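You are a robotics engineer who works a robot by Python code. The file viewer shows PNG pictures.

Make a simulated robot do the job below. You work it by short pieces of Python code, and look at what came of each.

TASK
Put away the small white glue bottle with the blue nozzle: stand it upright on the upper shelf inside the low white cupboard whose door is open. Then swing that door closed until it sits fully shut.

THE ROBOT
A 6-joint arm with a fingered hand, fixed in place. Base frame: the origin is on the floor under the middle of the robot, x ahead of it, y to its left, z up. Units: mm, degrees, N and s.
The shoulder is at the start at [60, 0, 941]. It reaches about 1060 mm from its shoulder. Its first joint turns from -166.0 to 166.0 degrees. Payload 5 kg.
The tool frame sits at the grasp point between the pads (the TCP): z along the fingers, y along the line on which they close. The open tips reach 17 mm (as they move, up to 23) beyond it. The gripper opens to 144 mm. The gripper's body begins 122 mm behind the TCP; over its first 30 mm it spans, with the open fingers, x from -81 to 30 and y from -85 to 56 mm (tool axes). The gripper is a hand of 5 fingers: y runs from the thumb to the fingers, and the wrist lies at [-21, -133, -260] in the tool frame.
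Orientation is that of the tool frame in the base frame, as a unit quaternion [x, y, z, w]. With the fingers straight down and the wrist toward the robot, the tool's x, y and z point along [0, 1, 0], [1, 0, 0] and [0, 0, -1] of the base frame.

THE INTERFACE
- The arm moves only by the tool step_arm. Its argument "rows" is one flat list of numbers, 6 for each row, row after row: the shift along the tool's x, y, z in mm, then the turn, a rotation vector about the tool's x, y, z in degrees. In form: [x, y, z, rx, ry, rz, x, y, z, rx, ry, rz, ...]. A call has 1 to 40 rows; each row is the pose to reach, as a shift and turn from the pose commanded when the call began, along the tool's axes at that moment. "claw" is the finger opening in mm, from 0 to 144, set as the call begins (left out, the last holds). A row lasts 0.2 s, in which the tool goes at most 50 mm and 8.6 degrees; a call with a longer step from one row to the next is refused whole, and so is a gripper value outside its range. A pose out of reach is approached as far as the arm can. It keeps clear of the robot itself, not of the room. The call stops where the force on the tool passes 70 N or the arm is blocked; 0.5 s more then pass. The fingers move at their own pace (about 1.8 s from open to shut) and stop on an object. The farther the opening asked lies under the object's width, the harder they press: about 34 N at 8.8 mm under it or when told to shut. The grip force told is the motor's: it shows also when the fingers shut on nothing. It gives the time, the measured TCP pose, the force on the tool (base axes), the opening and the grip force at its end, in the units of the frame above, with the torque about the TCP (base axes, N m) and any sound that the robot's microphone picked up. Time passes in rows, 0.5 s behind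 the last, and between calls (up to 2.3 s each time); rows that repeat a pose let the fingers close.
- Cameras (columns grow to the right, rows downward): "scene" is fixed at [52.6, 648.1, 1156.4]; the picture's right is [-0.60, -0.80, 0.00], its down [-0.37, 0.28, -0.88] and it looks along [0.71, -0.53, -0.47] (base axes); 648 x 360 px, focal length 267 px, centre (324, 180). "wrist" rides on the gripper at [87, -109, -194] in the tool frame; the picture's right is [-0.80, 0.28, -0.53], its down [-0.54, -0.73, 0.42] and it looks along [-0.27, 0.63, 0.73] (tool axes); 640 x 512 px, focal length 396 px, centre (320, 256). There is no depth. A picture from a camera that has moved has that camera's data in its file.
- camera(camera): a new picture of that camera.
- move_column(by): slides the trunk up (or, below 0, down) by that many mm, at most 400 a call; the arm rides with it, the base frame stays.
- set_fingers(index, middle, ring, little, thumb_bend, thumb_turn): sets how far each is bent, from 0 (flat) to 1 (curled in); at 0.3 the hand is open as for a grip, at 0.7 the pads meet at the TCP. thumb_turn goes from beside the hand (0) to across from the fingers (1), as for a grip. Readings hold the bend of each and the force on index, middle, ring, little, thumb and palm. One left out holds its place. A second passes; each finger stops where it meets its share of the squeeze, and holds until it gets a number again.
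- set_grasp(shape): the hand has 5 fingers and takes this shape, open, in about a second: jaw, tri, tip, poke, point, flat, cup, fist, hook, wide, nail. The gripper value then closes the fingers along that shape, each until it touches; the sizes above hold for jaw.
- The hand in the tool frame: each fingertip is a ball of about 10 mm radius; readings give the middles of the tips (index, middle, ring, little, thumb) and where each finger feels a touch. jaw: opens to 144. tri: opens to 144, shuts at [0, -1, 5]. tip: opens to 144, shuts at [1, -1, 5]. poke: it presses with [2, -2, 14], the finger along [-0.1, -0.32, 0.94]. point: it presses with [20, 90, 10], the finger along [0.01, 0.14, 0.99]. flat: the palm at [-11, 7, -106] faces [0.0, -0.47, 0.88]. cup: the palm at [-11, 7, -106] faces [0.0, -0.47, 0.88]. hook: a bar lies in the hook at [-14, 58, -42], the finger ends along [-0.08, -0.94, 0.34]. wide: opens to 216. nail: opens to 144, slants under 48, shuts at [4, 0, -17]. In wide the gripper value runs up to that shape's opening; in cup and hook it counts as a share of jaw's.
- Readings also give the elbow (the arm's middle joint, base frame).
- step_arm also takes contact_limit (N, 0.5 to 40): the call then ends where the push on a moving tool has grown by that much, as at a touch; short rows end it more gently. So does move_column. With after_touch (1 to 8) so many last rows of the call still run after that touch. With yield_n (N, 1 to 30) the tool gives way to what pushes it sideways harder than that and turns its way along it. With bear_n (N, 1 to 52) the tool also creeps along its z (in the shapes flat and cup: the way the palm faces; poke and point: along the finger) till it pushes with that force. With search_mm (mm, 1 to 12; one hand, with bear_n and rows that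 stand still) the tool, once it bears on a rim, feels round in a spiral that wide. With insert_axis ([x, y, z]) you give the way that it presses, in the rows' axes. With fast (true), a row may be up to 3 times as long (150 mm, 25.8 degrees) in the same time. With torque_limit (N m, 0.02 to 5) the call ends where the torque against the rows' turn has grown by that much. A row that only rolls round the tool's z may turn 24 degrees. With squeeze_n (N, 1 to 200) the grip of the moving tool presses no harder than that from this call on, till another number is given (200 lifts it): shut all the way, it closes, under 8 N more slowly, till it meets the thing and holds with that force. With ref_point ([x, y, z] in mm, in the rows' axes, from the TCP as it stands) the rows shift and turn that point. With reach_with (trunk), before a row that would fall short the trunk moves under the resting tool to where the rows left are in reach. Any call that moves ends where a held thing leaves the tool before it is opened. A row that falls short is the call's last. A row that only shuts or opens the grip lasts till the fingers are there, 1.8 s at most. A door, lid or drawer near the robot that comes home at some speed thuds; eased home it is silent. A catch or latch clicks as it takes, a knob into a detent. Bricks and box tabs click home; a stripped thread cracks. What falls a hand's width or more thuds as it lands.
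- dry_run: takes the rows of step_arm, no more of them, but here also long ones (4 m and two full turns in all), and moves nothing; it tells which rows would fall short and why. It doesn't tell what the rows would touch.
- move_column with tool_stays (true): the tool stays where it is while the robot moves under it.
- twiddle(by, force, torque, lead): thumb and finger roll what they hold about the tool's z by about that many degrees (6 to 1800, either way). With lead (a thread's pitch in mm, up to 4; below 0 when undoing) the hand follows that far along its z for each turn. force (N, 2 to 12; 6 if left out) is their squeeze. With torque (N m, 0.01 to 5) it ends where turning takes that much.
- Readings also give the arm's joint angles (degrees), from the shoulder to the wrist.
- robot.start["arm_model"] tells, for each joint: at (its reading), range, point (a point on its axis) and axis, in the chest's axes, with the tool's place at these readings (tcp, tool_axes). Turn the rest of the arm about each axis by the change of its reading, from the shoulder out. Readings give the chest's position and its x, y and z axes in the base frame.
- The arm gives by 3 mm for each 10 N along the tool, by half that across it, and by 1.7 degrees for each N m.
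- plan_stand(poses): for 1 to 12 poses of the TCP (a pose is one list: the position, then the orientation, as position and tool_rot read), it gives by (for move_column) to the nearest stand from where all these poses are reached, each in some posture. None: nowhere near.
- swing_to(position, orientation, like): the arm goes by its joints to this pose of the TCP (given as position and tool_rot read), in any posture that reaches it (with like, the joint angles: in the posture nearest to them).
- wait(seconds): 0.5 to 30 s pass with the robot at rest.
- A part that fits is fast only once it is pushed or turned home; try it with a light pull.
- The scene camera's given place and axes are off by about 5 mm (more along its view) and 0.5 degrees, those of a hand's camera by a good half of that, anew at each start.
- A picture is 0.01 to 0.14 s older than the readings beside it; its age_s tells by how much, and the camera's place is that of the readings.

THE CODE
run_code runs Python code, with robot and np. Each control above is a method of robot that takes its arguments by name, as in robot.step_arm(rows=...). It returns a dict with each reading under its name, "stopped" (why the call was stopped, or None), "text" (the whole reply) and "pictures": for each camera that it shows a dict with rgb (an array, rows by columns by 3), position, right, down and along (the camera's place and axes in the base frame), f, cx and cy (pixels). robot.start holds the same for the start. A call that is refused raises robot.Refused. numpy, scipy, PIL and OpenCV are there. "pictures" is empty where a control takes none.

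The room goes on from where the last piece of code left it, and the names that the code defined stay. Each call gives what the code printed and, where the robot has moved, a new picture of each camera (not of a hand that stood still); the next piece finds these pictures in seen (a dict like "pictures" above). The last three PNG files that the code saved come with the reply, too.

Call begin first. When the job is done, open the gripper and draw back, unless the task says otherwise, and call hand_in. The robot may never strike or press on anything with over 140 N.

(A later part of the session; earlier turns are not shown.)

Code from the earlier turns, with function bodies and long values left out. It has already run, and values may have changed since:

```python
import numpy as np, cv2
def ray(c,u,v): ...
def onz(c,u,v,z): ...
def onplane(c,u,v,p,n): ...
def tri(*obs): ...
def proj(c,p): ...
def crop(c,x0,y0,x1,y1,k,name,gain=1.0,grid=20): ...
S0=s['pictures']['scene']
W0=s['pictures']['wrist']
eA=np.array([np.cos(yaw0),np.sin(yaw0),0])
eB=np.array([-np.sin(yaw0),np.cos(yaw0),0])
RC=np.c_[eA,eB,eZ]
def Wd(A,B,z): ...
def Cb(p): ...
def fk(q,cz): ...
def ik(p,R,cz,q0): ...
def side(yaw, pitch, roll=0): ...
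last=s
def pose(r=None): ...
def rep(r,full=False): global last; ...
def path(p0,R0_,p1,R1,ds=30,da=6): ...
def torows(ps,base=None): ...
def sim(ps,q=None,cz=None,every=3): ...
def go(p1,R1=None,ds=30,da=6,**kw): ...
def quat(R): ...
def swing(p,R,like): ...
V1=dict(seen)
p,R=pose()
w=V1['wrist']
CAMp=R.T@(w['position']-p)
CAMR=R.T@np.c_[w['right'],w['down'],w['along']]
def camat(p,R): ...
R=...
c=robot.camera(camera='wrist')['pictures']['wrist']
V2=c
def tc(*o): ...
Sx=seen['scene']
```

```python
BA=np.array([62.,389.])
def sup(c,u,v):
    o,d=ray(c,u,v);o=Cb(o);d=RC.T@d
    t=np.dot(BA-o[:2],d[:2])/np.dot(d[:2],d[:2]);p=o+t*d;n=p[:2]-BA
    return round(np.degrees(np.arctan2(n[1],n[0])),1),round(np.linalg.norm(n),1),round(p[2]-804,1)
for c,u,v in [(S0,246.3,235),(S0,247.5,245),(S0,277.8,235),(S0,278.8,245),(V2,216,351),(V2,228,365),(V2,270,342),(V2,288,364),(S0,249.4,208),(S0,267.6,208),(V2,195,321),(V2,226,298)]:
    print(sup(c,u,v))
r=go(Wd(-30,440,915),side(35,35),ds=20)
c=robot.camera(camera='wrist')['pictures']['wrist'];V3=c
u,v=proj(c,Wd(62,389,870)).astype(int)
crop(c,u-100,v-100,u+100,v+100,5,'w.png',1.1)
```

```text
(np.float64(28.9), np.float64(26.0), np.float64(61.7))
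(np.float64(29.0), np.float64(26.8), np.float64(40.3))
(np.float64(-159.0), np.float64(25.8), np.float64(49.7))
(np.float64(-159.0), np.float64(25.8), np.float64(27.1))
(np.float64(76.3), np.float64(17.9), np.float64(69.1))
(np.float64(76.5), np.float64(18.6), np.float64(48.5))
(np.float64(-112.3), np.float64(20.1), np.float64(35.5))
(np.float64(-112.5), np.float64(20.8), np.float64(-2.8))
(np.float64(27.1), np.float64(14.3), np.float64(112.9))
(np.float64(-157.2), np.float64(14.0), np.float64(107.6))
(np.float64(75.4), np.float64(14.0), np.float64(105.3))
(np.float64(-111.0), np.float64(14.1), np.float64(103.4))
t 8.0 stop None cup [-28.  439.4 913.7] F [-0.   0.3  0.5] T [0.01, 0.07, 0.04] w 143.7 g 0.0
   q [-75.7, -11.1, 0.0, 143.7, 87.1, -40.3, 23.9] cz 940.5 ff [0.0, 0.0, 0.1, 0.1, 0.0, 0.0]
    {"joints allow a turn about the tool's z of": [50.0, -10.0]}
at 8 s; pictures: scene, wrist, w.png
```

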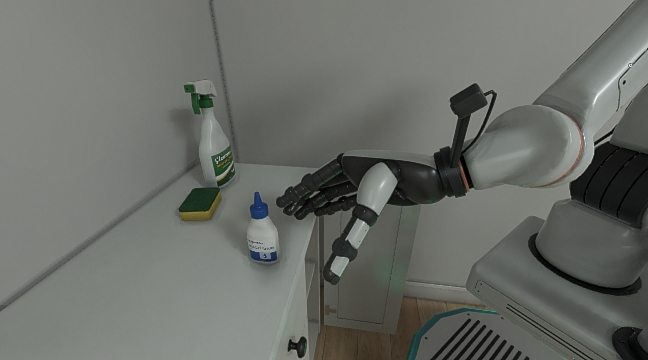

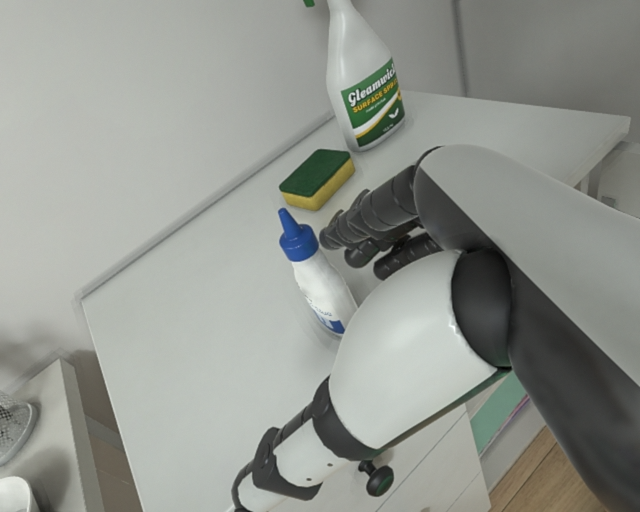

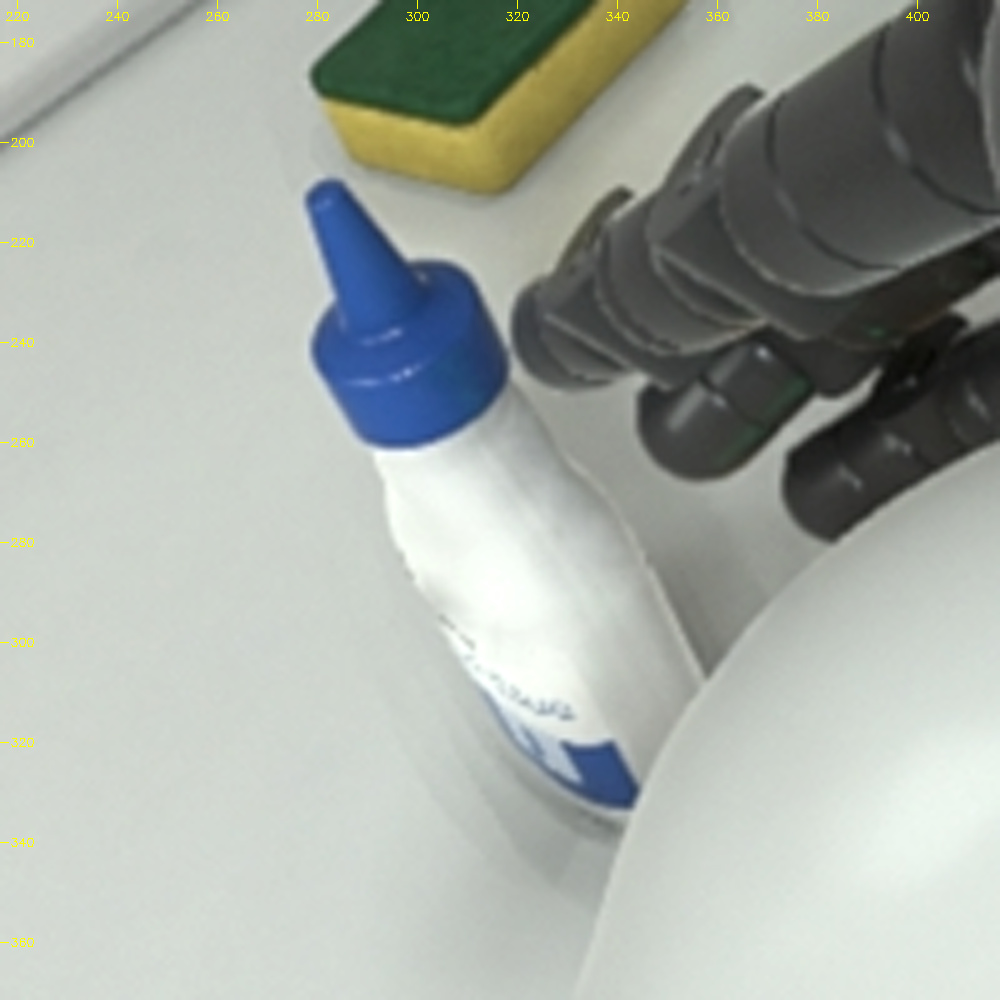

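```python
for c,u,v in [(V3,296,281),(V3,306,298),(V3,343,280),(V3,355,303)]: print(sup(c,u,v))
print('knobL',tc((S0,302,346.5),(V3,379,480)),'base',tc((S0,289.5,345),(V3,366,467)))
print('left back corner',Cb(onz(V3,81,300,804)),'corner',Cb(onz(V3,630,117.5,804)),'back right',Cb(onz(V2,285,146,804)))
print('left door edge', [Cb(onplane(V3,u,v,Wd(2,0,0),eA)).round(0) for u,v in[(465,405),(490,508)]],[Cb(onplane(V2,u,v,Wd(2,0,0),eA)).round(0) for u,v in[(414,442),(452,510)]])
handpoly=np.array([(318,235),(365,188),(415,160),(430,145),(480,145),(640,215),(640,512),(600,512),(510,372),(380,457),(320,485),(290,512),(230,512),(232,480),(262,430),(325,378),(345,320),(375,285),(345,262)],np.int32)
HM=np.zeros((512,640),np.uint8);cv2.fillPoly(HM,[handpoly],1)
def boxd(p,lo,hi):
    return np.linalg.norm(np.maximum(np.maximum(np.array(lo)-p,p-np.array(hi)),0),axis=-1)
BOX=dict(top=([0,0,784],[400,690,804]),left=([0,335,0],[400,690,804]),side=([18,10,0],[400,30,804]),shelf=([40,10,0],[400,340,444]),
 door=([-285,5,90],[10,27,788]),bottle=([34,370,804],[90,408,945]),knobL=([-35,380,670],[0,490,730]),wall=([-2000,-400,0],[500,-245,3000]))
def spheres(p,R,q,cz,op=1.0):
    _,_,pts=fk(q,cz);L=[]
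    f=lambda v:p+R@np.array(v,float)
    yo=10+72*op
    for v in [(9,yo,5),(-16,yo,6),(-39,yo,0),(-61,yo,-25),(0,-yo,3)]: L.append(('tip',f(v),12))
    for v in [(14,60+25*op,-45),(-60,60+20*op,-55),(14,40,-95),(-62,35,-95),(0,-45-35*op,-50),(10,-60,-110)]: L.append(('hand',f(v),20))
    for v in [(0,-15,-130),(-45,-15,-130),(-21,-55,-155),(-21,-80,-190)]: L.append(('palm',f(v),42))
    L.append(('cam',f((92,-120,-208)),38))
    L.append(('wrist',pts[5],75))
    for t in (.25,.5,.75,1): L.append(('fore',pts[5]+(pts[3]-pts[5])*t,75))
    return L
def clear(p,R,q,cz,op=1.0,skip=()):
    best=(1e9,)
    for n,c,rad in spheres(p,R,q,cz,op):
        cc=Cb(c)
        for k,(lo,hi) in BOX.items():
            if k in skip: continue
            d=boxd(cc,lo,hi)-rad
            if d<best[0]: best=(round(float(d)),n,k)
    return best
def vis(p,R,pts):
    c=camat(p,R);n=0
    for P in pts:
        if (P-c['position'])@c['along']<=0: continue
        u,v=proj(c,P)
        if not(5<u<635 and 5<v<507) or HM[int(v),int(u)]: continue
        o=Cb(c['position']);e=Cb(P);t=(0-o[0])/(e[0]-o[0]);x=o+t*(e-o)
        if x[2]<784 and 30<x[1]<335: n+=1
    return n/len(pts)
SP=[Wd(a,b,z) for a in(50,120,200,300) for b in (60,140,220,300) for z in(444,560)]
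rng=np.random.default_rng(0);res=[]
for i in range(4000):
    A,B,z,yw,pt=rng.uniform([-200,120,560,-10,25],[-50,420,900,70,80])
    p,R=Wd(A,B,z),side(yw,pt);v=vis(p,R,SP)
    if v>0.7: res.append((v,A,B,z,yw,pt))
res.sort(reverse=True);print(len(res));k=0
for v,A,B,z,yw,pt in res[:150]:
    p,R=Wd(A,B,z),side(yw,pt)
    for cz in (591,):
        q,e=ik(p,R,cz,[-70,-10,0,140,90,-45,20]);cl=clear(p,R,q,cz)
        if e<1 and cl[0]>30 and k<25: k+=1;print(round(v,2),np.round([A,B,z,yw,pt]),cz,q.round(0),cl)
```

```text
(np.float64(76.7), np.float64(19.6), np.float64(70.1))
(np.float64(76.8), np.float64(19.7), np.float64(46.9))
(np.float64(-111.5), np.float64(16.9), np.float64(44.6))
(np.float64(-111.7), np.float64(17.8), np.float64(10.4))
knobL (array([-15.8, 458.4, 673.1]), [0.2, 0.2]) base (array([  5.3, 459.1, 670.9]), [1.9, 1.9])
left back corner [410.678 616.874 804.   ] corner [  0.41    5.475 804.   ] back right [331.426   5.53  804.   ]
left door edge [array([  2., 319., 591.]), array([  2., 321., 136.])] [array([  2., 318., 548.]), array([  2., 309., 199.])]
1318
1.0 [-65. 204. 674.  19.  48.] 591 [-46. -31.   0. 135. 145. -41. -54.] (55, 'hand', 'door')
1.0 [-86. 194. 673.  26.  50.] 591 [-38. -35.   0. 136. 162. -35. -83.] (40, 'hand', 'door')
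1.0 [-135.  250.  707.   17.   48.] 591 [-61. -43.   0. 137. 151. -64. -42.] (102, 'hand', 'door')
1.0 [-136.  202.  742.   16.   42.] 591 [-47. -48.   0. 138. 154. -52. -56.] (56, 'hand', 'door')
1.0 [-137.  228.  691.   23.   48.] 591 [-49. -46.   0. 141. 156. -50. -63.] (75, 'hand', 'door')
1.0 [-139.  222.  722.   20.   36.] 591 [-48. -53.   0. 145. 149. -42. -54.] (73, 'hand', 'door')
1.0 [-145.  226.  765.   19.   40.] 591 [-52. -50.   0. 136. 156. -55. -55.] (77, 'hand', 'door')
1.0 [-151.  228.  727.   16.   49.] 591 [-58. -46.   0. 135. 155. -67. -47.] (82, 'hand', 'door')
1.0 [-164.  268.  716.   28.   45.] 591 [-56. -54.   0. 142. 158. -54. -62.] (113, 'hand', 'door')
1.0 [-166.  218.  755.   17.   43.] 591 [-53. -53.   0. 137. 156. -62. -52.] (71, 'hand', 'door')
1.0 [-167.  274.  762.   19.   48.] 591 [-70. -47.   0. 131. 157. -78. -40.] (120, 'tip', 'top')
1.0 [-168.  242.  700.    0.   33.] 591 [-81. -46.   0. 147. 140. -89.  10.] (110, 'hand', 'door')
1.0 [-170.  229.  748.   10.   40.] 591 [-67. -51.   0. 139. 148. -75. -28.] (89, 'hand', 'door')
1.0 [-172.  240.  743.   17.   49.] 591 [-62. -49.   0. 135. 157. -73. -45.] (93, 'hand', 'door')
1.0 [-184.  254.  779.    1.   43.] 591 [ -82.  -43.    0.  129.  156. -103.   -5.] (125, 'hand', 'door')
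0.97 [-52. 237. 615.  10.  38.] 591 [-59. -25.   0. 144. 114. -48.  -0.] (55, 'tip', 'left')
0.97 [-58. 249. 608.  20.  47.] 591 [-54. -27.   0. 142. 126. -38. -30.] (73, 'tip', 'left')
0.97 [-64. 231. 583.  35.  56.] 591 [-41. -25.   0. 141. 151. -23. -82.] (72, 'hand', 'door')
at 8 s; pictures: none, as the robot has not moved
```

```python
BOX['left']=([0,308,0],[400,620,804]);BOX['knobL']=([-25,440,100],[0,480,700])
def chk(ps,q=None,cz=None,op=1.0,skip=()):
    q=np.array(last['joint angles']) if q is None else q
    cz=cz or last['chest position'][2];worst=(1e9,);me=0;md=0;mq=0;m6=999
    for i,(p,R) in enumerate(ps):
        qn,e=ik(p,R,cz,q);md=max(md,np.abs(qn-q).max());q=qn;me=max(me,e);mq=max(mq,q[3]);m6=min(m6,abs(q[5]))
        c=clear(p,R,q,cz,op,skip)
        if c[0]<worst[0]: worst=c+(i,)
    print('n',len(ps),'end q',q.round(0),'maxerr %.1f maxdq %.1f maxelbow %.0f min|q6| %.0f'%(me,md,mq,m6),'clear',worst)
    return q
def multi(wps,ds=25,da=5,start=None):
    p0,Ra=start or pose();ps=[]
    for p,R in wps:
        ps+=path(p0,Ra,p,R,ds,da);p0,Ra=p,R
    return ps
def run(ps,**kw):
    assert len(ps)<=40,len(ps)
    return rep(robot.step_arm(rows=torows(ps),**kw))
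ps=multi([(Wd(-55,430,990),side(28,42)),(Wd(-110,240,1030),side(18,48))])
q=chk(ps)
for dz in (100,200,300,350): print(clear(ps[-1][0]-[0,0,dz],ps[-1][1],q,940-dz))
print(robot.dry_run(rows=torows(ps))['text'])
```

```text
n 13 end q [-56. -39.   0. 139. 146. -54. -44.] maxerr 0.0 maxdq 12.2 maxelbow 142 min|q6| 42 clear (4, 'tip', 'bottle', 0)
(132, 'tip', 'top')
(68, 'tip', 'top')
(79, 'tip', 'top')
(92, 'hand', 'door')
every row is in reach
fingertips at the last pose, as now bent (base frame): [[461.0, 260.0, 1032.0], [454.0, 243.0, 1014.0], [445.0, 224.0, 1003.0], [427.0, 195.0, 1008.0], [312.0, 328.0, 1027.0]]
at 8 s; pictures: scene, wrist
```

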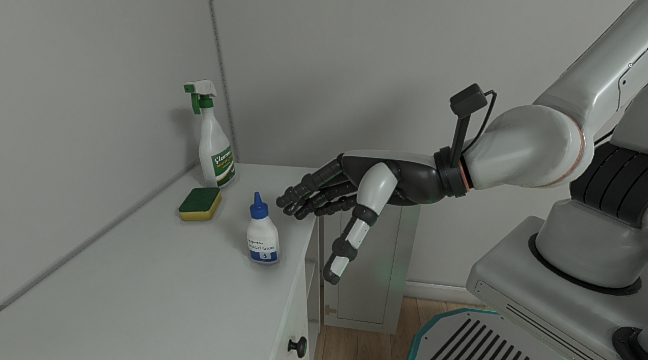

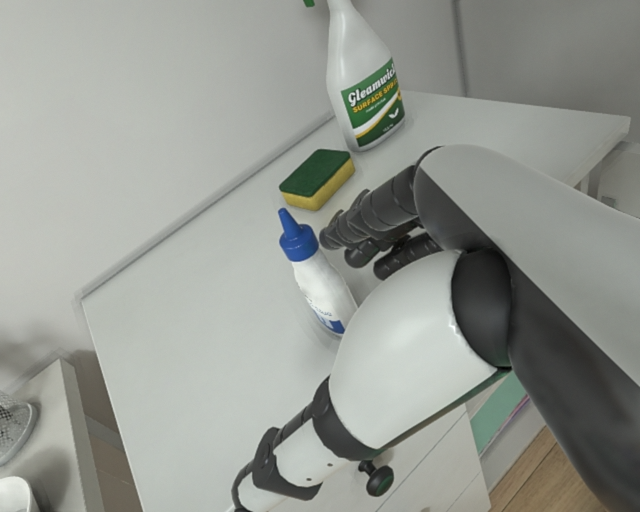

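```python
r=run(ps)
r=rep(robot.move_column(by=-150))
V4=robot.camera(camera='wrist')['pictures']['wrist']
```

```text
t 11.2 stop None cup [-113.6  240.8 1029. ] F [-1.7  0.3 -0.7] T [0.02, -0.05, 0.0] w 143.7 g 0.0
   q [-56.7, -39.6, 0.0, 139.3, 146.2, -54.5, -43.2] cz 940.4 ff [0.1, 0.1, 0.0, 0.1, 0.1, 0.0]
    {"joints allow a turn about the tool's z of": [20.0, -20.0]}
t 13.5 stop None cup [-112.4  242.1  880. ] F [-0.1  0.4  0.6] T [-0.01, 0.01, 0.02] w 143.7 g 0.1
   q [-56.9, -39.5, 0.0, 139.0, 146.1, -54.9, -42.9] cz 790.3 ff [0.0, 0.0, 0.0, 0.0, 0.0, 0.0]
at 14 s; pictures: scene, wrist
```

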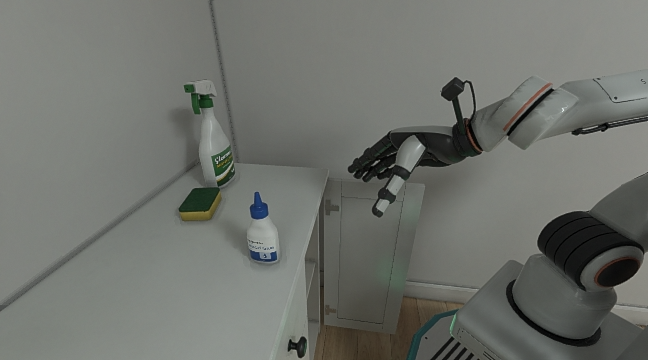

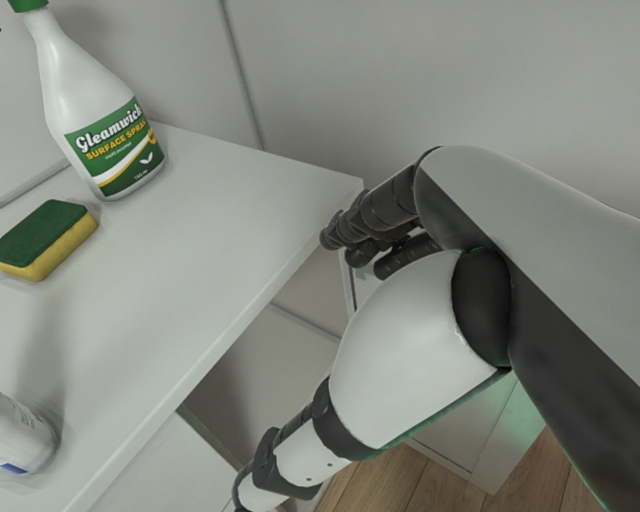

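```python
r=rep(robot.move_column(by=-190))
V5=robot.camera(camera='wrist')['pictures']['wrist']
crop(V5,0,0,640,512,2,'w.png',1.4,grid=40)
crop(V4,0,360,120,512,6,'w2.png',1.4,grid=20)
```

```text
t 16.4 stop None cup [-111.5  241.3  690.2] F [ 0.1 -0.1  0. ] T [-0.01, 0.0, -0.01] w 143.7 g 0.1
   q [-56.8, -39.5, 0.0, 139.2, 146.0, -54.6, -42.9] cz 600.7 ff [0.1, 0.1, 0.0, 0.0, 0.0, 0.0]
at 16 s; pictures: scene, wrist, w.png, w2.png
```

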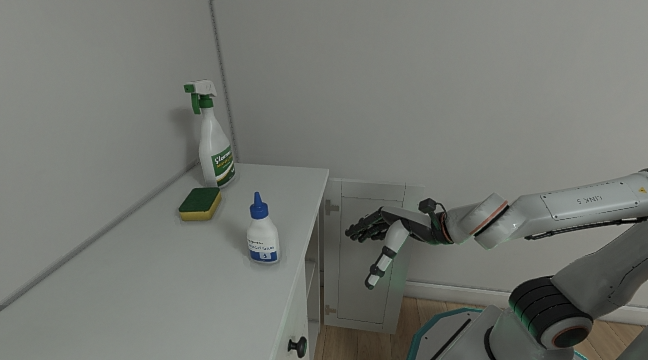

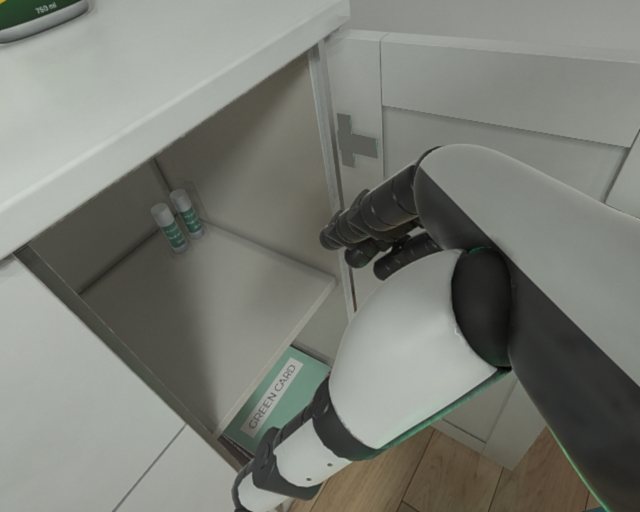

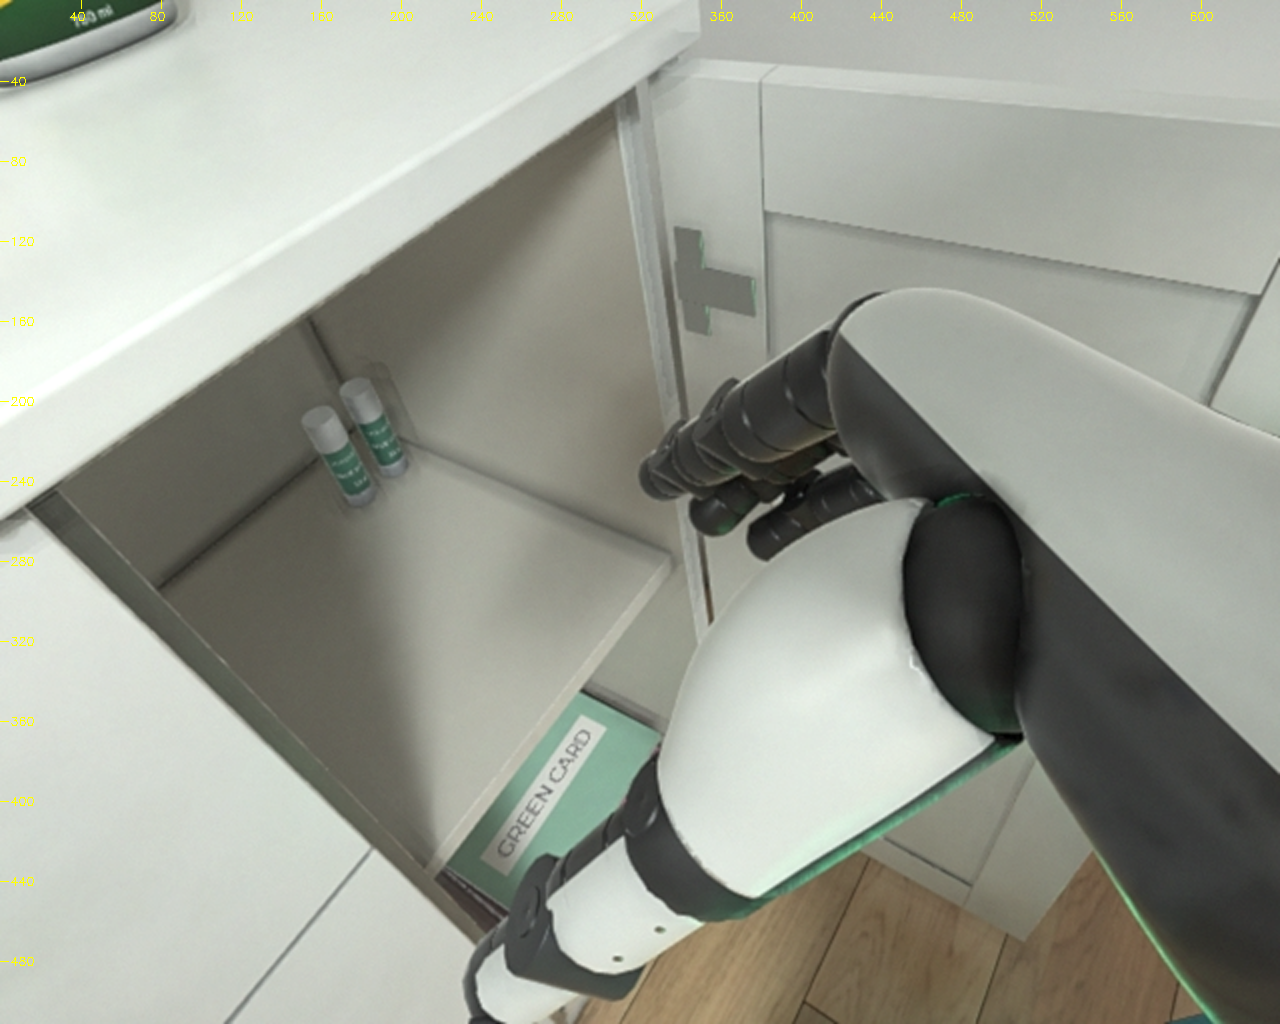

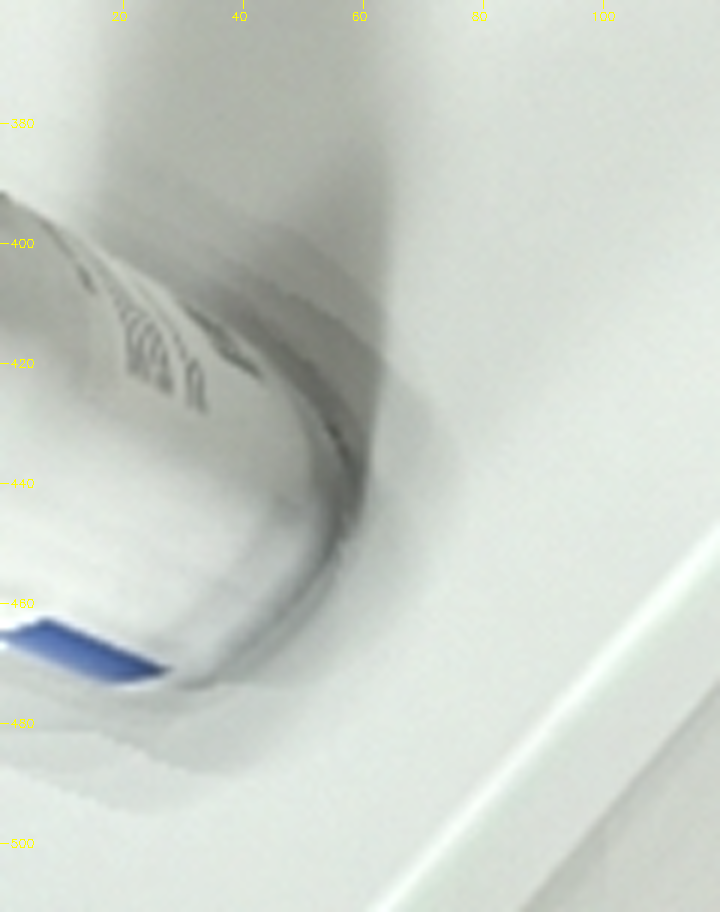

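```python
print('shelf corner',tc((S0,314.5,262),(W0,51,324),(V5,333,277)))
print('top corner',tc((S0,328.5,169),(W0,101,257),(V2,471,142.5),(V3,630,117.5),(V4,362,179)))
for zs in (444,):
  for n,(u,v) in dict(fr=(333,277),fl=(213,432),back=(80,293),br=(185,212),stick1=(179,248),stick2=(198,233)).items(): print(n,Cb(onz(V5,u,v,zs)).round(0))
print('drawer top corner',tc((V4,176,411),(V5,12,255)))
print('divider',[Cb(onplane(V5,u,v,Wd(25,0,0),eA)).round(0) for u,v in[(29,246),(213,432)]],'drawer edge',[Cb(onplane(V5,u,v,Wd(6,0,0),eA)).round(0) for u,v in[(12,255),(186,424),(235,470)]])
print('top lower edge',[Cb(onplane(V5,u,v,Wd(0,0,0),eA)).round(0) for u,v in[(12,252),(150,156),(310,48),(349,20)]])
print('door seam1 top',tc((S0,341,179.5),(W0,80,306),(V5,380,41)),'outer',tc((W0,97,303.5),(V5,387,33)))
print('door bottom corner',tc((S0,395,333.5),(W0,75,509),(V5,511,470),(V4,492,495)))
print('door seam2/rail',tc((S0,402.3,201),(V5,629,147)))
print('hinge leaf',tc((S0,338.5,205.5),(V5,377,139)))
print('door knob',Cb(onplane(W0,150,491,Wd(0,-12,0),eB)),Cb(onplane(W0,150,491,Wd(0,-18,0),eB)))
for c,u,v in [(V4,5,393),(V4,33,410),(V4,10,472),(V4,27,474)]: print(sup(c,u,v))
for u,v in [(44,420),(52,432),(55,445),(50,455),(42,466),(33,473)]: print((Cb(onz(V4,u,v,805))[:2]-BA).round(1))
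```

```text
shelf corner (array([ 43.9,  31.1, 442.8]), [1.3, 0.9, 2.0])
top corner (array([  0.7,   2. , 802.8]), [2.5, 1.1, 1.0, 1.2, 1.3])
fr [ 43.  34. 444.]
fl [ 39. 294. 444.]
back [390. 256. 444.]
br [381.  33. 444.]
stick1 [316. 105. 444.]
stick2 [313.  62. 444.]
drawer top corner (array([ -2.3, 310.1, 779.3]), [0.7, 0.7])
divider [array([ 25., 300., 763.]), array([ 25., 296., 469.])] drawer edge [array([  6., 310., 775.]), array([  6., 310., 552.]), array([  6., 308., 405.])]
top lower edge [array([ -0., 310., 779.]), array([ -0., 225., 781.]), array([  0.,  64., 781.]), array([ -0.,   5., 782.])]
door seam1 top (array([-42.3,  26.7, 780.3]), [4.6, 1.1, 3.9]) outer (array([-41.2,  11. , 776.4]), [1.3, 1.3])
door bottom corner (array([-280.6,   26.8,   92.4]), [3.0, 2.6, 1.9, 2.8])
door seam2/rail (array([-228.5,   17.5,  720.1]), [1.4, 1.4])
hinge leaf (array([-36.5,  26.8, 690.1]), [2.0, 2.0])
door knob [-252.896  -12.     704.098] [-256.071  -18.     672.22 ]
(np.float64(-80.6), np.float64(19.5), np.float64(48.0))
(np.float64(-80.5), np.float64(19.4), np.float64(18.8))
(np.float64(107.4), np.float64(19.1), np.float64(-2.2))
(np.float64(106.8), np.float64(16.4), np.float64(-17.6))
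[  5.6 -16.9]
[ -9.3 -15.5]
[-20.7 -11.7]
[-24.1  -5.8]
[-26.1   1.6]
[-24.8   7.8]
at 16 s; pictures: none, as the robot has not moved
```

```python
r=rep(robot.move_column(by=340))
r=rep(robot.set_grasp(shape='tri'));print(r['fingertips'],r['bend'])
for wd in (90,60,36,20):
    r=rep(robot.step_arm(rows=[0]*6,claw=wd));print(r['fingertips'],r['bend'])
```

```text
t 21.1 stop None cup [-112.6  240.3 1027.6] F [ 0.6  0.1 -0.1] T [-0.05, 0.01, -0.02] w 143.7 g 0.1
   q [-56.7, -39.5, 0.0, 139.0, 146.3, -54.8, -43.2] cz 939.5 ff [0.0, 0.1, 0.0, 0.0, 0.0, 0.1]
t 22.0 stop None cup [-112.6  241.5 1029.4] F [-0.6  0.2 -0.3] T [-0.02, 0.01, 0.01] w 142.4 g 0.1
   q [-56.9, -39.5, 0.0, 138.9, 146.3, -55.0, -43.0] cz 939.5 ff [0.1, 0.1, 0.1, 0.0, 0.0, 0.0]
[[12.4, 81.7, 5.1], [-12.5, 81.9, 6.3], [-36.2, -9.5, -75.0], [-51.9, -12.6, -78.8], [-0.3, -83.4, 2.3]] [0.31, 0.3, 0.93, 0.92, 0.31, 0.97]
t 23.5 stop None cup [-112.4  241.5 1029.3] F [ 0.1 -0.3  1.1] T [-0.03, -0.01, -0.01] w 88.6 g 0.1
   q [-56.9, -39.5, 0.0, 138.9, 146.3, -55.0, -43.0] cz 939.5 ff [0.0, 0.1, 0.0, 0.0, 0.0, 0.0]
    {'mean force': [0.04, 0.18, -0.09], "joints allow a turn about the tool's z of": [20.0, -20.0]}
[[11.9, 53.4, 5.5], [-12.9, 54.9, 5.8], [-35.1, -9.9, -79.4], [-51.1, -11.5, -88.1], [-0.6, -55.8, 3.5]] [0.45, 0.45, 0.95, 0.96, 0.45, 0.99]
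t 25.0 stop None cup [-112.4  241.6 1029.4] F [ 0.1 -1.5  0.8] T [-0.03, 0.01, 0.03] w 59.1 g 0.0
   q [-56.9, -39.5, 0.0, 138.9, 146.3, -55.0, -43.0] cz 939.5 ff [0.0, 0.0, 0.1, 0.0, 0.0, 0.0]
    {'mean force': [-0.05, 0.04, 0.11], "joints allow a turn about the tool's z of": [20.0, -20.0]}
[[11.7, 40.2, 5.4], [-11.8, 39.4, 5.2], [-35.1, -9.9, -79.4], [-51.1, -11.5, -88.1], [-0.5, -39.7, 4.0]] [0.53, 0.53, 0.95, 0.96, 0.55, 1.0]
t 26.3 stop None cup [-112.4  241.6 1029.4] F [-0.1  0.2  0. ] T [0.0, -0.02, 0.01] w 35.6 g 0.0
   q [-56.9, -39.5, 0.0, 138.9, 146.3, -55.0, -43.0] cz 939.5 ff [0.0, 0.0, 0.0, 0.0, 0.0, 0.0]
    {'mean force': [-0.15, -0.09, 0.11], "joints allow a turn about the tool's z of": [20.0, -20.0]}
[[12.2, 27.0, 5.4], [-12.0, 27.1, 5.3], [-35.9, -9.4, -79.7], [-50.8, -11.3, -88.1], [-0.1, -27.1, 3.6]] [0.61, 0.61, 0.95, 0.96, 0.6, 1.0]
t 27.6 stop None cup [-112.4  241.5 1029.4] F [-0.   0.3  0.1] T [0.0, -0.01, -0.01] w 20.3 g 0.0
   q [-56.9, -39.5, 0.0, 138.9, 146.3, -55.0, -43.0] cz 939.5 ff [0.0, 0.0, 0.1, 0.1, 0.0, 0.0]
    {'mean force': [0.12, 0.12, -0.08], "joints allow a turn about the tool's z of": [20.0, -20.0]}
[[12.0, 18.4, 4.8], [-12.8, 18.4, 5.4], [-35.4, -9.7, -79.6], [-52.2, -10.3, -89.2], [-0.2, -18.1, 4.0]] [0.66, 0.66, 0.96, 0.97, 0.65, 1.0]
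at 28 s; pictures: scene, wrist
```

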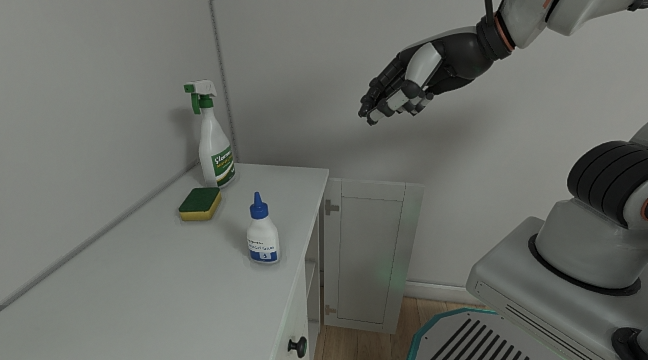

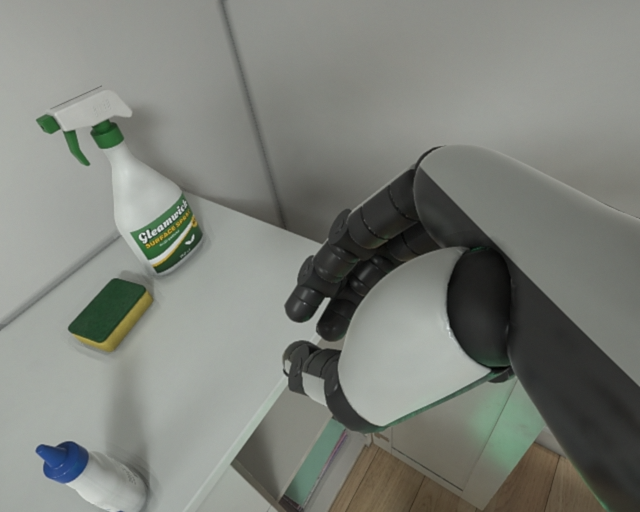

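```python
def spheres(p,R,q,cz,op=1.0):
    _,_,pts=fk(q,cz);L=[]
    f=lambda v:p+R@np.array(v,float)
    yo=10+72*op
    for v in [(12,yo,5),(-12,yo,6),(0,-yo,3)]: L.append(('tip',f(v),12))
    for v in [(14,50+30*op,-45),(-60,30,-60),(14,40,-95),(-62,35,-95),(0,-45-35*op,-50),(10,-60,-110)]: L.append(('hand',f(v),20))
    for v in [(0,-15,-140),(-45,-15,-130),(-21,-55,-155),(-21,-80,-190)]: L.append(('palm',f(v),42))
    L.append(('cam',f((92,-120,-208)),38))
    L.append(('wrist',pts[5],75))
    for t in (.25,.5,.75,1): L.append(('fore',pts[5]+(pts[3]-pts[5])*t,75))
    return L
RG=side(0,40)
ps=multi([(Wd(-70,389,970),side(5,42)),(Wd(-25,389,880),RG)])
q=chk(ps,op=.62)
chk(multi([(Wd(58.5,389,848),RG)],start=ps[-1]),q,op=.62,skip=('bottle',))
r=run(ps,claw=90)
V6=robot.camera(camera='wrist')['pictures']['wrist']
u,v=proj(V6,Wd(62,389,870)).astype(int)
crop(V6,u-110,v-110,u+110,v+110,5,'w.png',1.1)
print(proj(V6,Wd(62,389,943)))
```

```text
n 12 end q [-85.   7.   0. 127. 132. -77.  33.] maxerr 0.0 maxdq 12.4 maxelbow 139 min|q6| 60 clear (47, 'tip', 'bottle', 11)
n 4 end q [-78.  19.   0. 116. 125. -71.  31.] maxerr 0.0 maxdq 3.1 maxelbow 125 min|q6| 71 clear (19, 'tip', 'left', 3)
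t 30.5 stop None cup [-24.6 389.7 881.9] F [0.1 0.5 0.1] T [-0.03, 0.01, 0.01] w 87.9 g 0.1
   q [-84.7, 6.2, 0.0, 127.1, 132.4, -77.9, 32.8] cz 938.8 ff [0.0, 0.0, 0.1, 0.0, 0.0, 0.0]
    {"joints allow a turn about the tool's z of": [50.0, -50.0]}
[146.034 267.359]
at 31 s; pictures: scene, wrist, w.png
```

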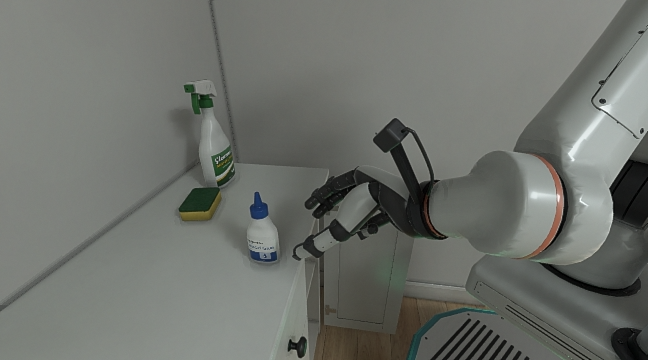

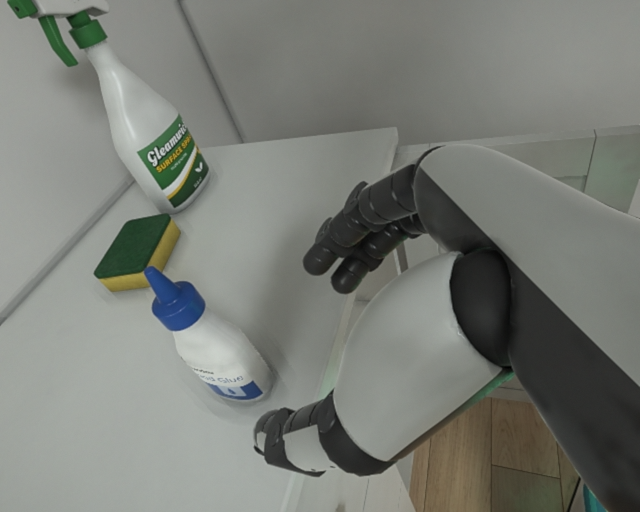

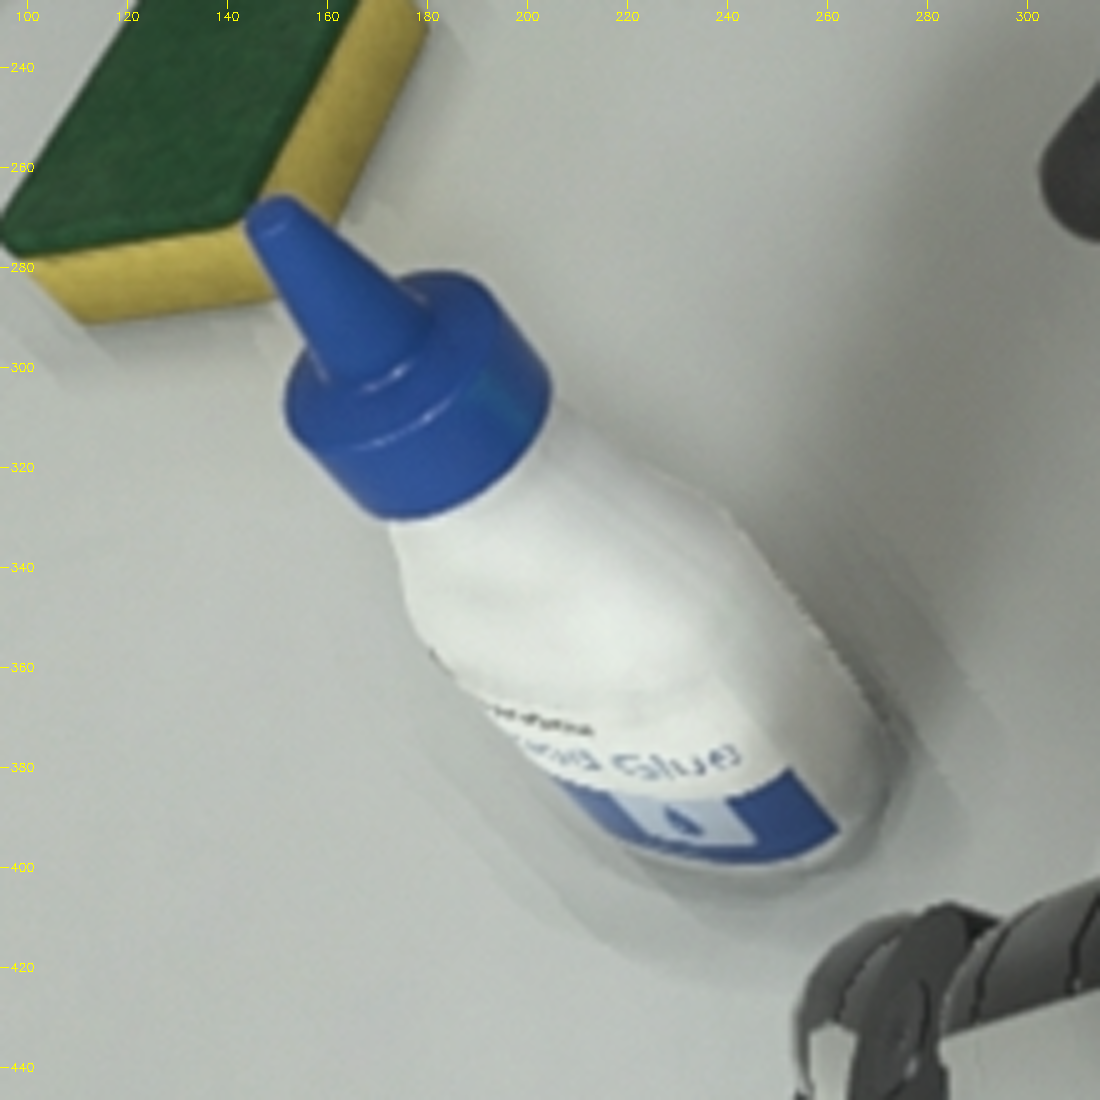

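```python
print('tip',tc((S0,256.4,191.7),(V1['wrist'],209.5,402),(V2,185,279.5),(V3,281.5,210),(V6,149,269)),tc((V1['wrist'],209.5,402),(V2,185,279.5),(V3,281.5,210),(V6,149,269)))
for u,v in [(181,357),(203,381),(248,339),(268,367)]: print(sup(V6,u,v))
r=go(Wd(58,388.5,848),RG,ds=12,contact_limit=4)
V7=robot.camera(camera='wrist')['pictures']['wrist']
crop(V7,160,130,440,430,4,'w.png',1.2)
```

```text
tip (array([ 61.4, 389.5, 943. ]), [1.7, 0.6, 0.4, 1.8, 1.5]) (array([ 62. , 389.4, 942. ]), [0.7, 0.7, 1.6, 1.3])
(np.float64(64.0), np.float64(19.8), np.float64(68.2))
(np.float64(64.2), np.float64(20.5), np.float64(35.5))
(np.float64(-127.6), np.float64(22.8), np.float64(38.5))
(np.float64(-127.6), np.float64(22.8), np.float64(-4.0))
t 34.5 stop None cup [ 56.6 386.3 845.8] F [-0.6 -0.   1.1] T [0.01, 0.0, -0.02] w 87.9 g 0.0
   q [-77.9, 18.6, 0.0, 116.7, 125.3, -71.3, 30.7] cz 938.8 ff [0.1, 0.1, 0.0, 0.0, 0.0, 0.0]
    {"joints allow a turn about the tool's z of": [50.0, -260.0]}
at 35 s; pictures: scene, wrist, w.png
```

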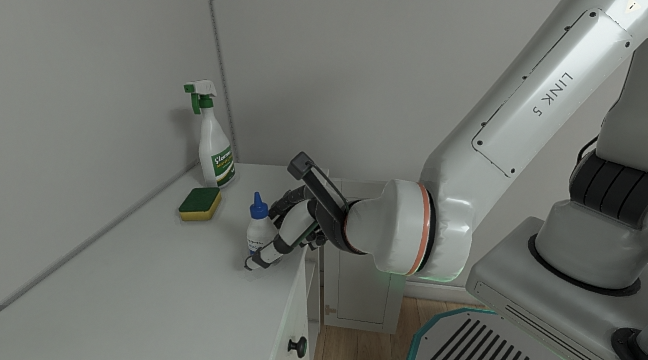

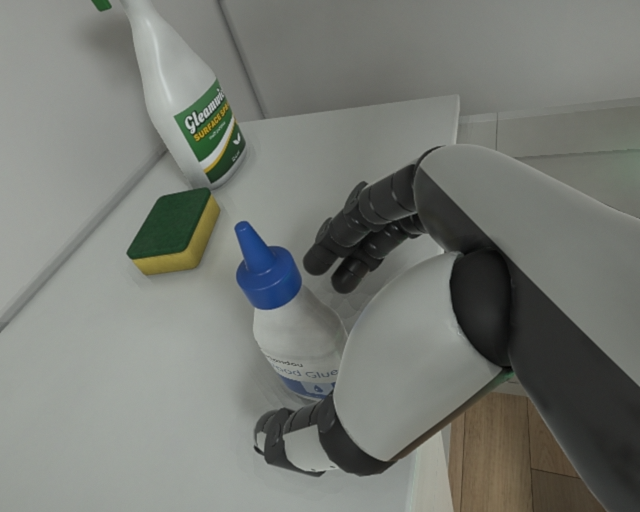

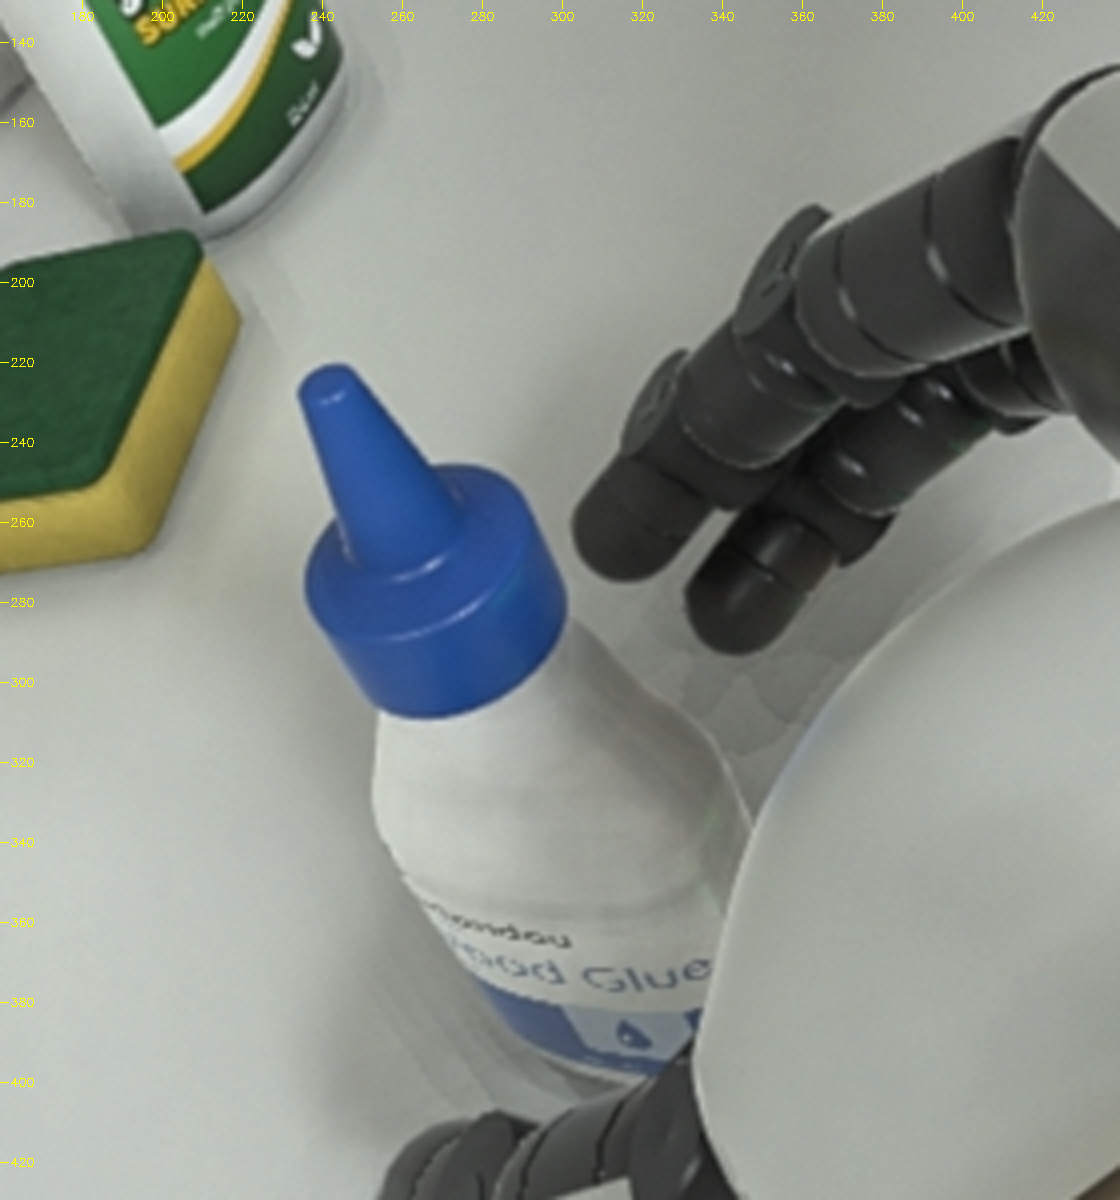

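```python
p,R=pose()
print([proj(V7,p+R@np.array(t)).round(0) for t in last['fingertips']], proj(V7,Wd(62,389,942)))
print(tc((V6,149,269),(V7,241,225),(S0,256.4,191.7)))
r=go(Wd(58.5,389,848),RG,ds=12)
r=rep(robot.step_arm(rows=[0]*6,claw=50))
r=rep(robot.step_arm(rows=[0]*18,claw=0,squeeze_n=12),True)
V8=robot.camera(camera='wrist')['pictures']['wrist']
crop(V8,160,130,440,430,4,'w.png',1.2)
```

```text
[array([322., 264.]), array([350., 284.]), array([466., 354.]), array([508., 370.]), array([281., 441.])] [241.745 223.833]
(array([ 62.2, 388.6, 942.2]), [1.2, 1.0, 1.8])
t 35.1 stop None cup [ 59.2 391.6 847.4] F [-0.4  0.1 -0.1] T [0.01, -0.01, -0.01] w 87.9 g 0.1
   q [-78.0, 18.4, 0.0, 116.4, 125.4, -70.7, 29.9] cz 938.8 ff [0.0, 0.0, 0.1, 0.0, 0.0, 0.1]
    {"joints allow a turn about the tool's z of": [50.0, -260.0]}
t 36.6 stop None cup [ 59.1 391.7 847.5] F [0.3 0.6 0.3] T [0.0, -0.04, -0.01] w 47.3 g 0.1
   q [-78.0, 18.4, 0.0, 116.4, 125.4, -70.7, 29.9] cz 938.8 ff [0.0, 0.0, 0.0, 0.0, 0.0, 0.0]
    {'mean force': [0.11, -0.06, 0.0], "joints allow a turn about the tool's z of": [50.0, -260.0]}
t 38.6 stop None cup [ 59.2 391.6 847.3] F [-0.1 -0.6 -0.9] T [-0.04, -0.01, -0.03] w 28.6 g 11.9
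   q [-78.0, 18.4, 0.0, 116.4, 125.4, -70.7, 29.9] cz 938.8 ff [5.6, 5.5, 0.0, 0.0, 11.1, 0.1]
    {'mean force': [0.11, -0.01, -0.12], 'touch': [[11.0, 16.0, 3.9], [-12.0, 16.7, 6.9], None, None, [0.5, -16.6, 3.3]], "joints allow a turn about the tool's z of": [50.0, -260.0]}
time_s: 38.6
position: [401.2, 516.4, 847.3]
tool_rot: [0.839, 0.346, 0.388, -0.164]
contact_force: [0.3, -0.5, -0.9]
mean force: [0.11, -0.01, -0.12]
wrist_torque: [-0.04, -0.01, -0.03]
gripper_width: 28.6
grip_force: 11.9
shape: tri
bend: [0.62, 0.62, 1.0, 1.0, 0.62, 1.0]
finger forces: [5.6, 5.5, 0.0, 0.0, 11.1, 0.1]
fingertips: [[13.1, 24.2, 6.0], [-11.9, 24.9, 5.7], [-34.4, -9.0, -89.5], [-52.4, -9.9, -98.6], [0.4, -25.6, 4.1]]
touch: [[11.0, 16.0, 3.9], [-12.0, 16.7, 6.9], -, -, [0.5, -16.6, 3.3]]
joint angles: [-78.0, 18.4, 0.0, 116.4, 125.4, -70.7, 29.9]
elbow: [92.1, 144.8, 1264.2]
joints allow a turn about the tool's z of: [50.0, -260.0]
trunk travel left (down, up): [-350.0, 240.0]
chest position: [0.1, 1.0, 938.8]
chest axes: [[1.0, 0.0, -0.0001], [0.0, 1.0, -0.0018], [0.0001, 0.0018, 1.0]]
at 39 s; pictures: scene, wrist, w.png
```

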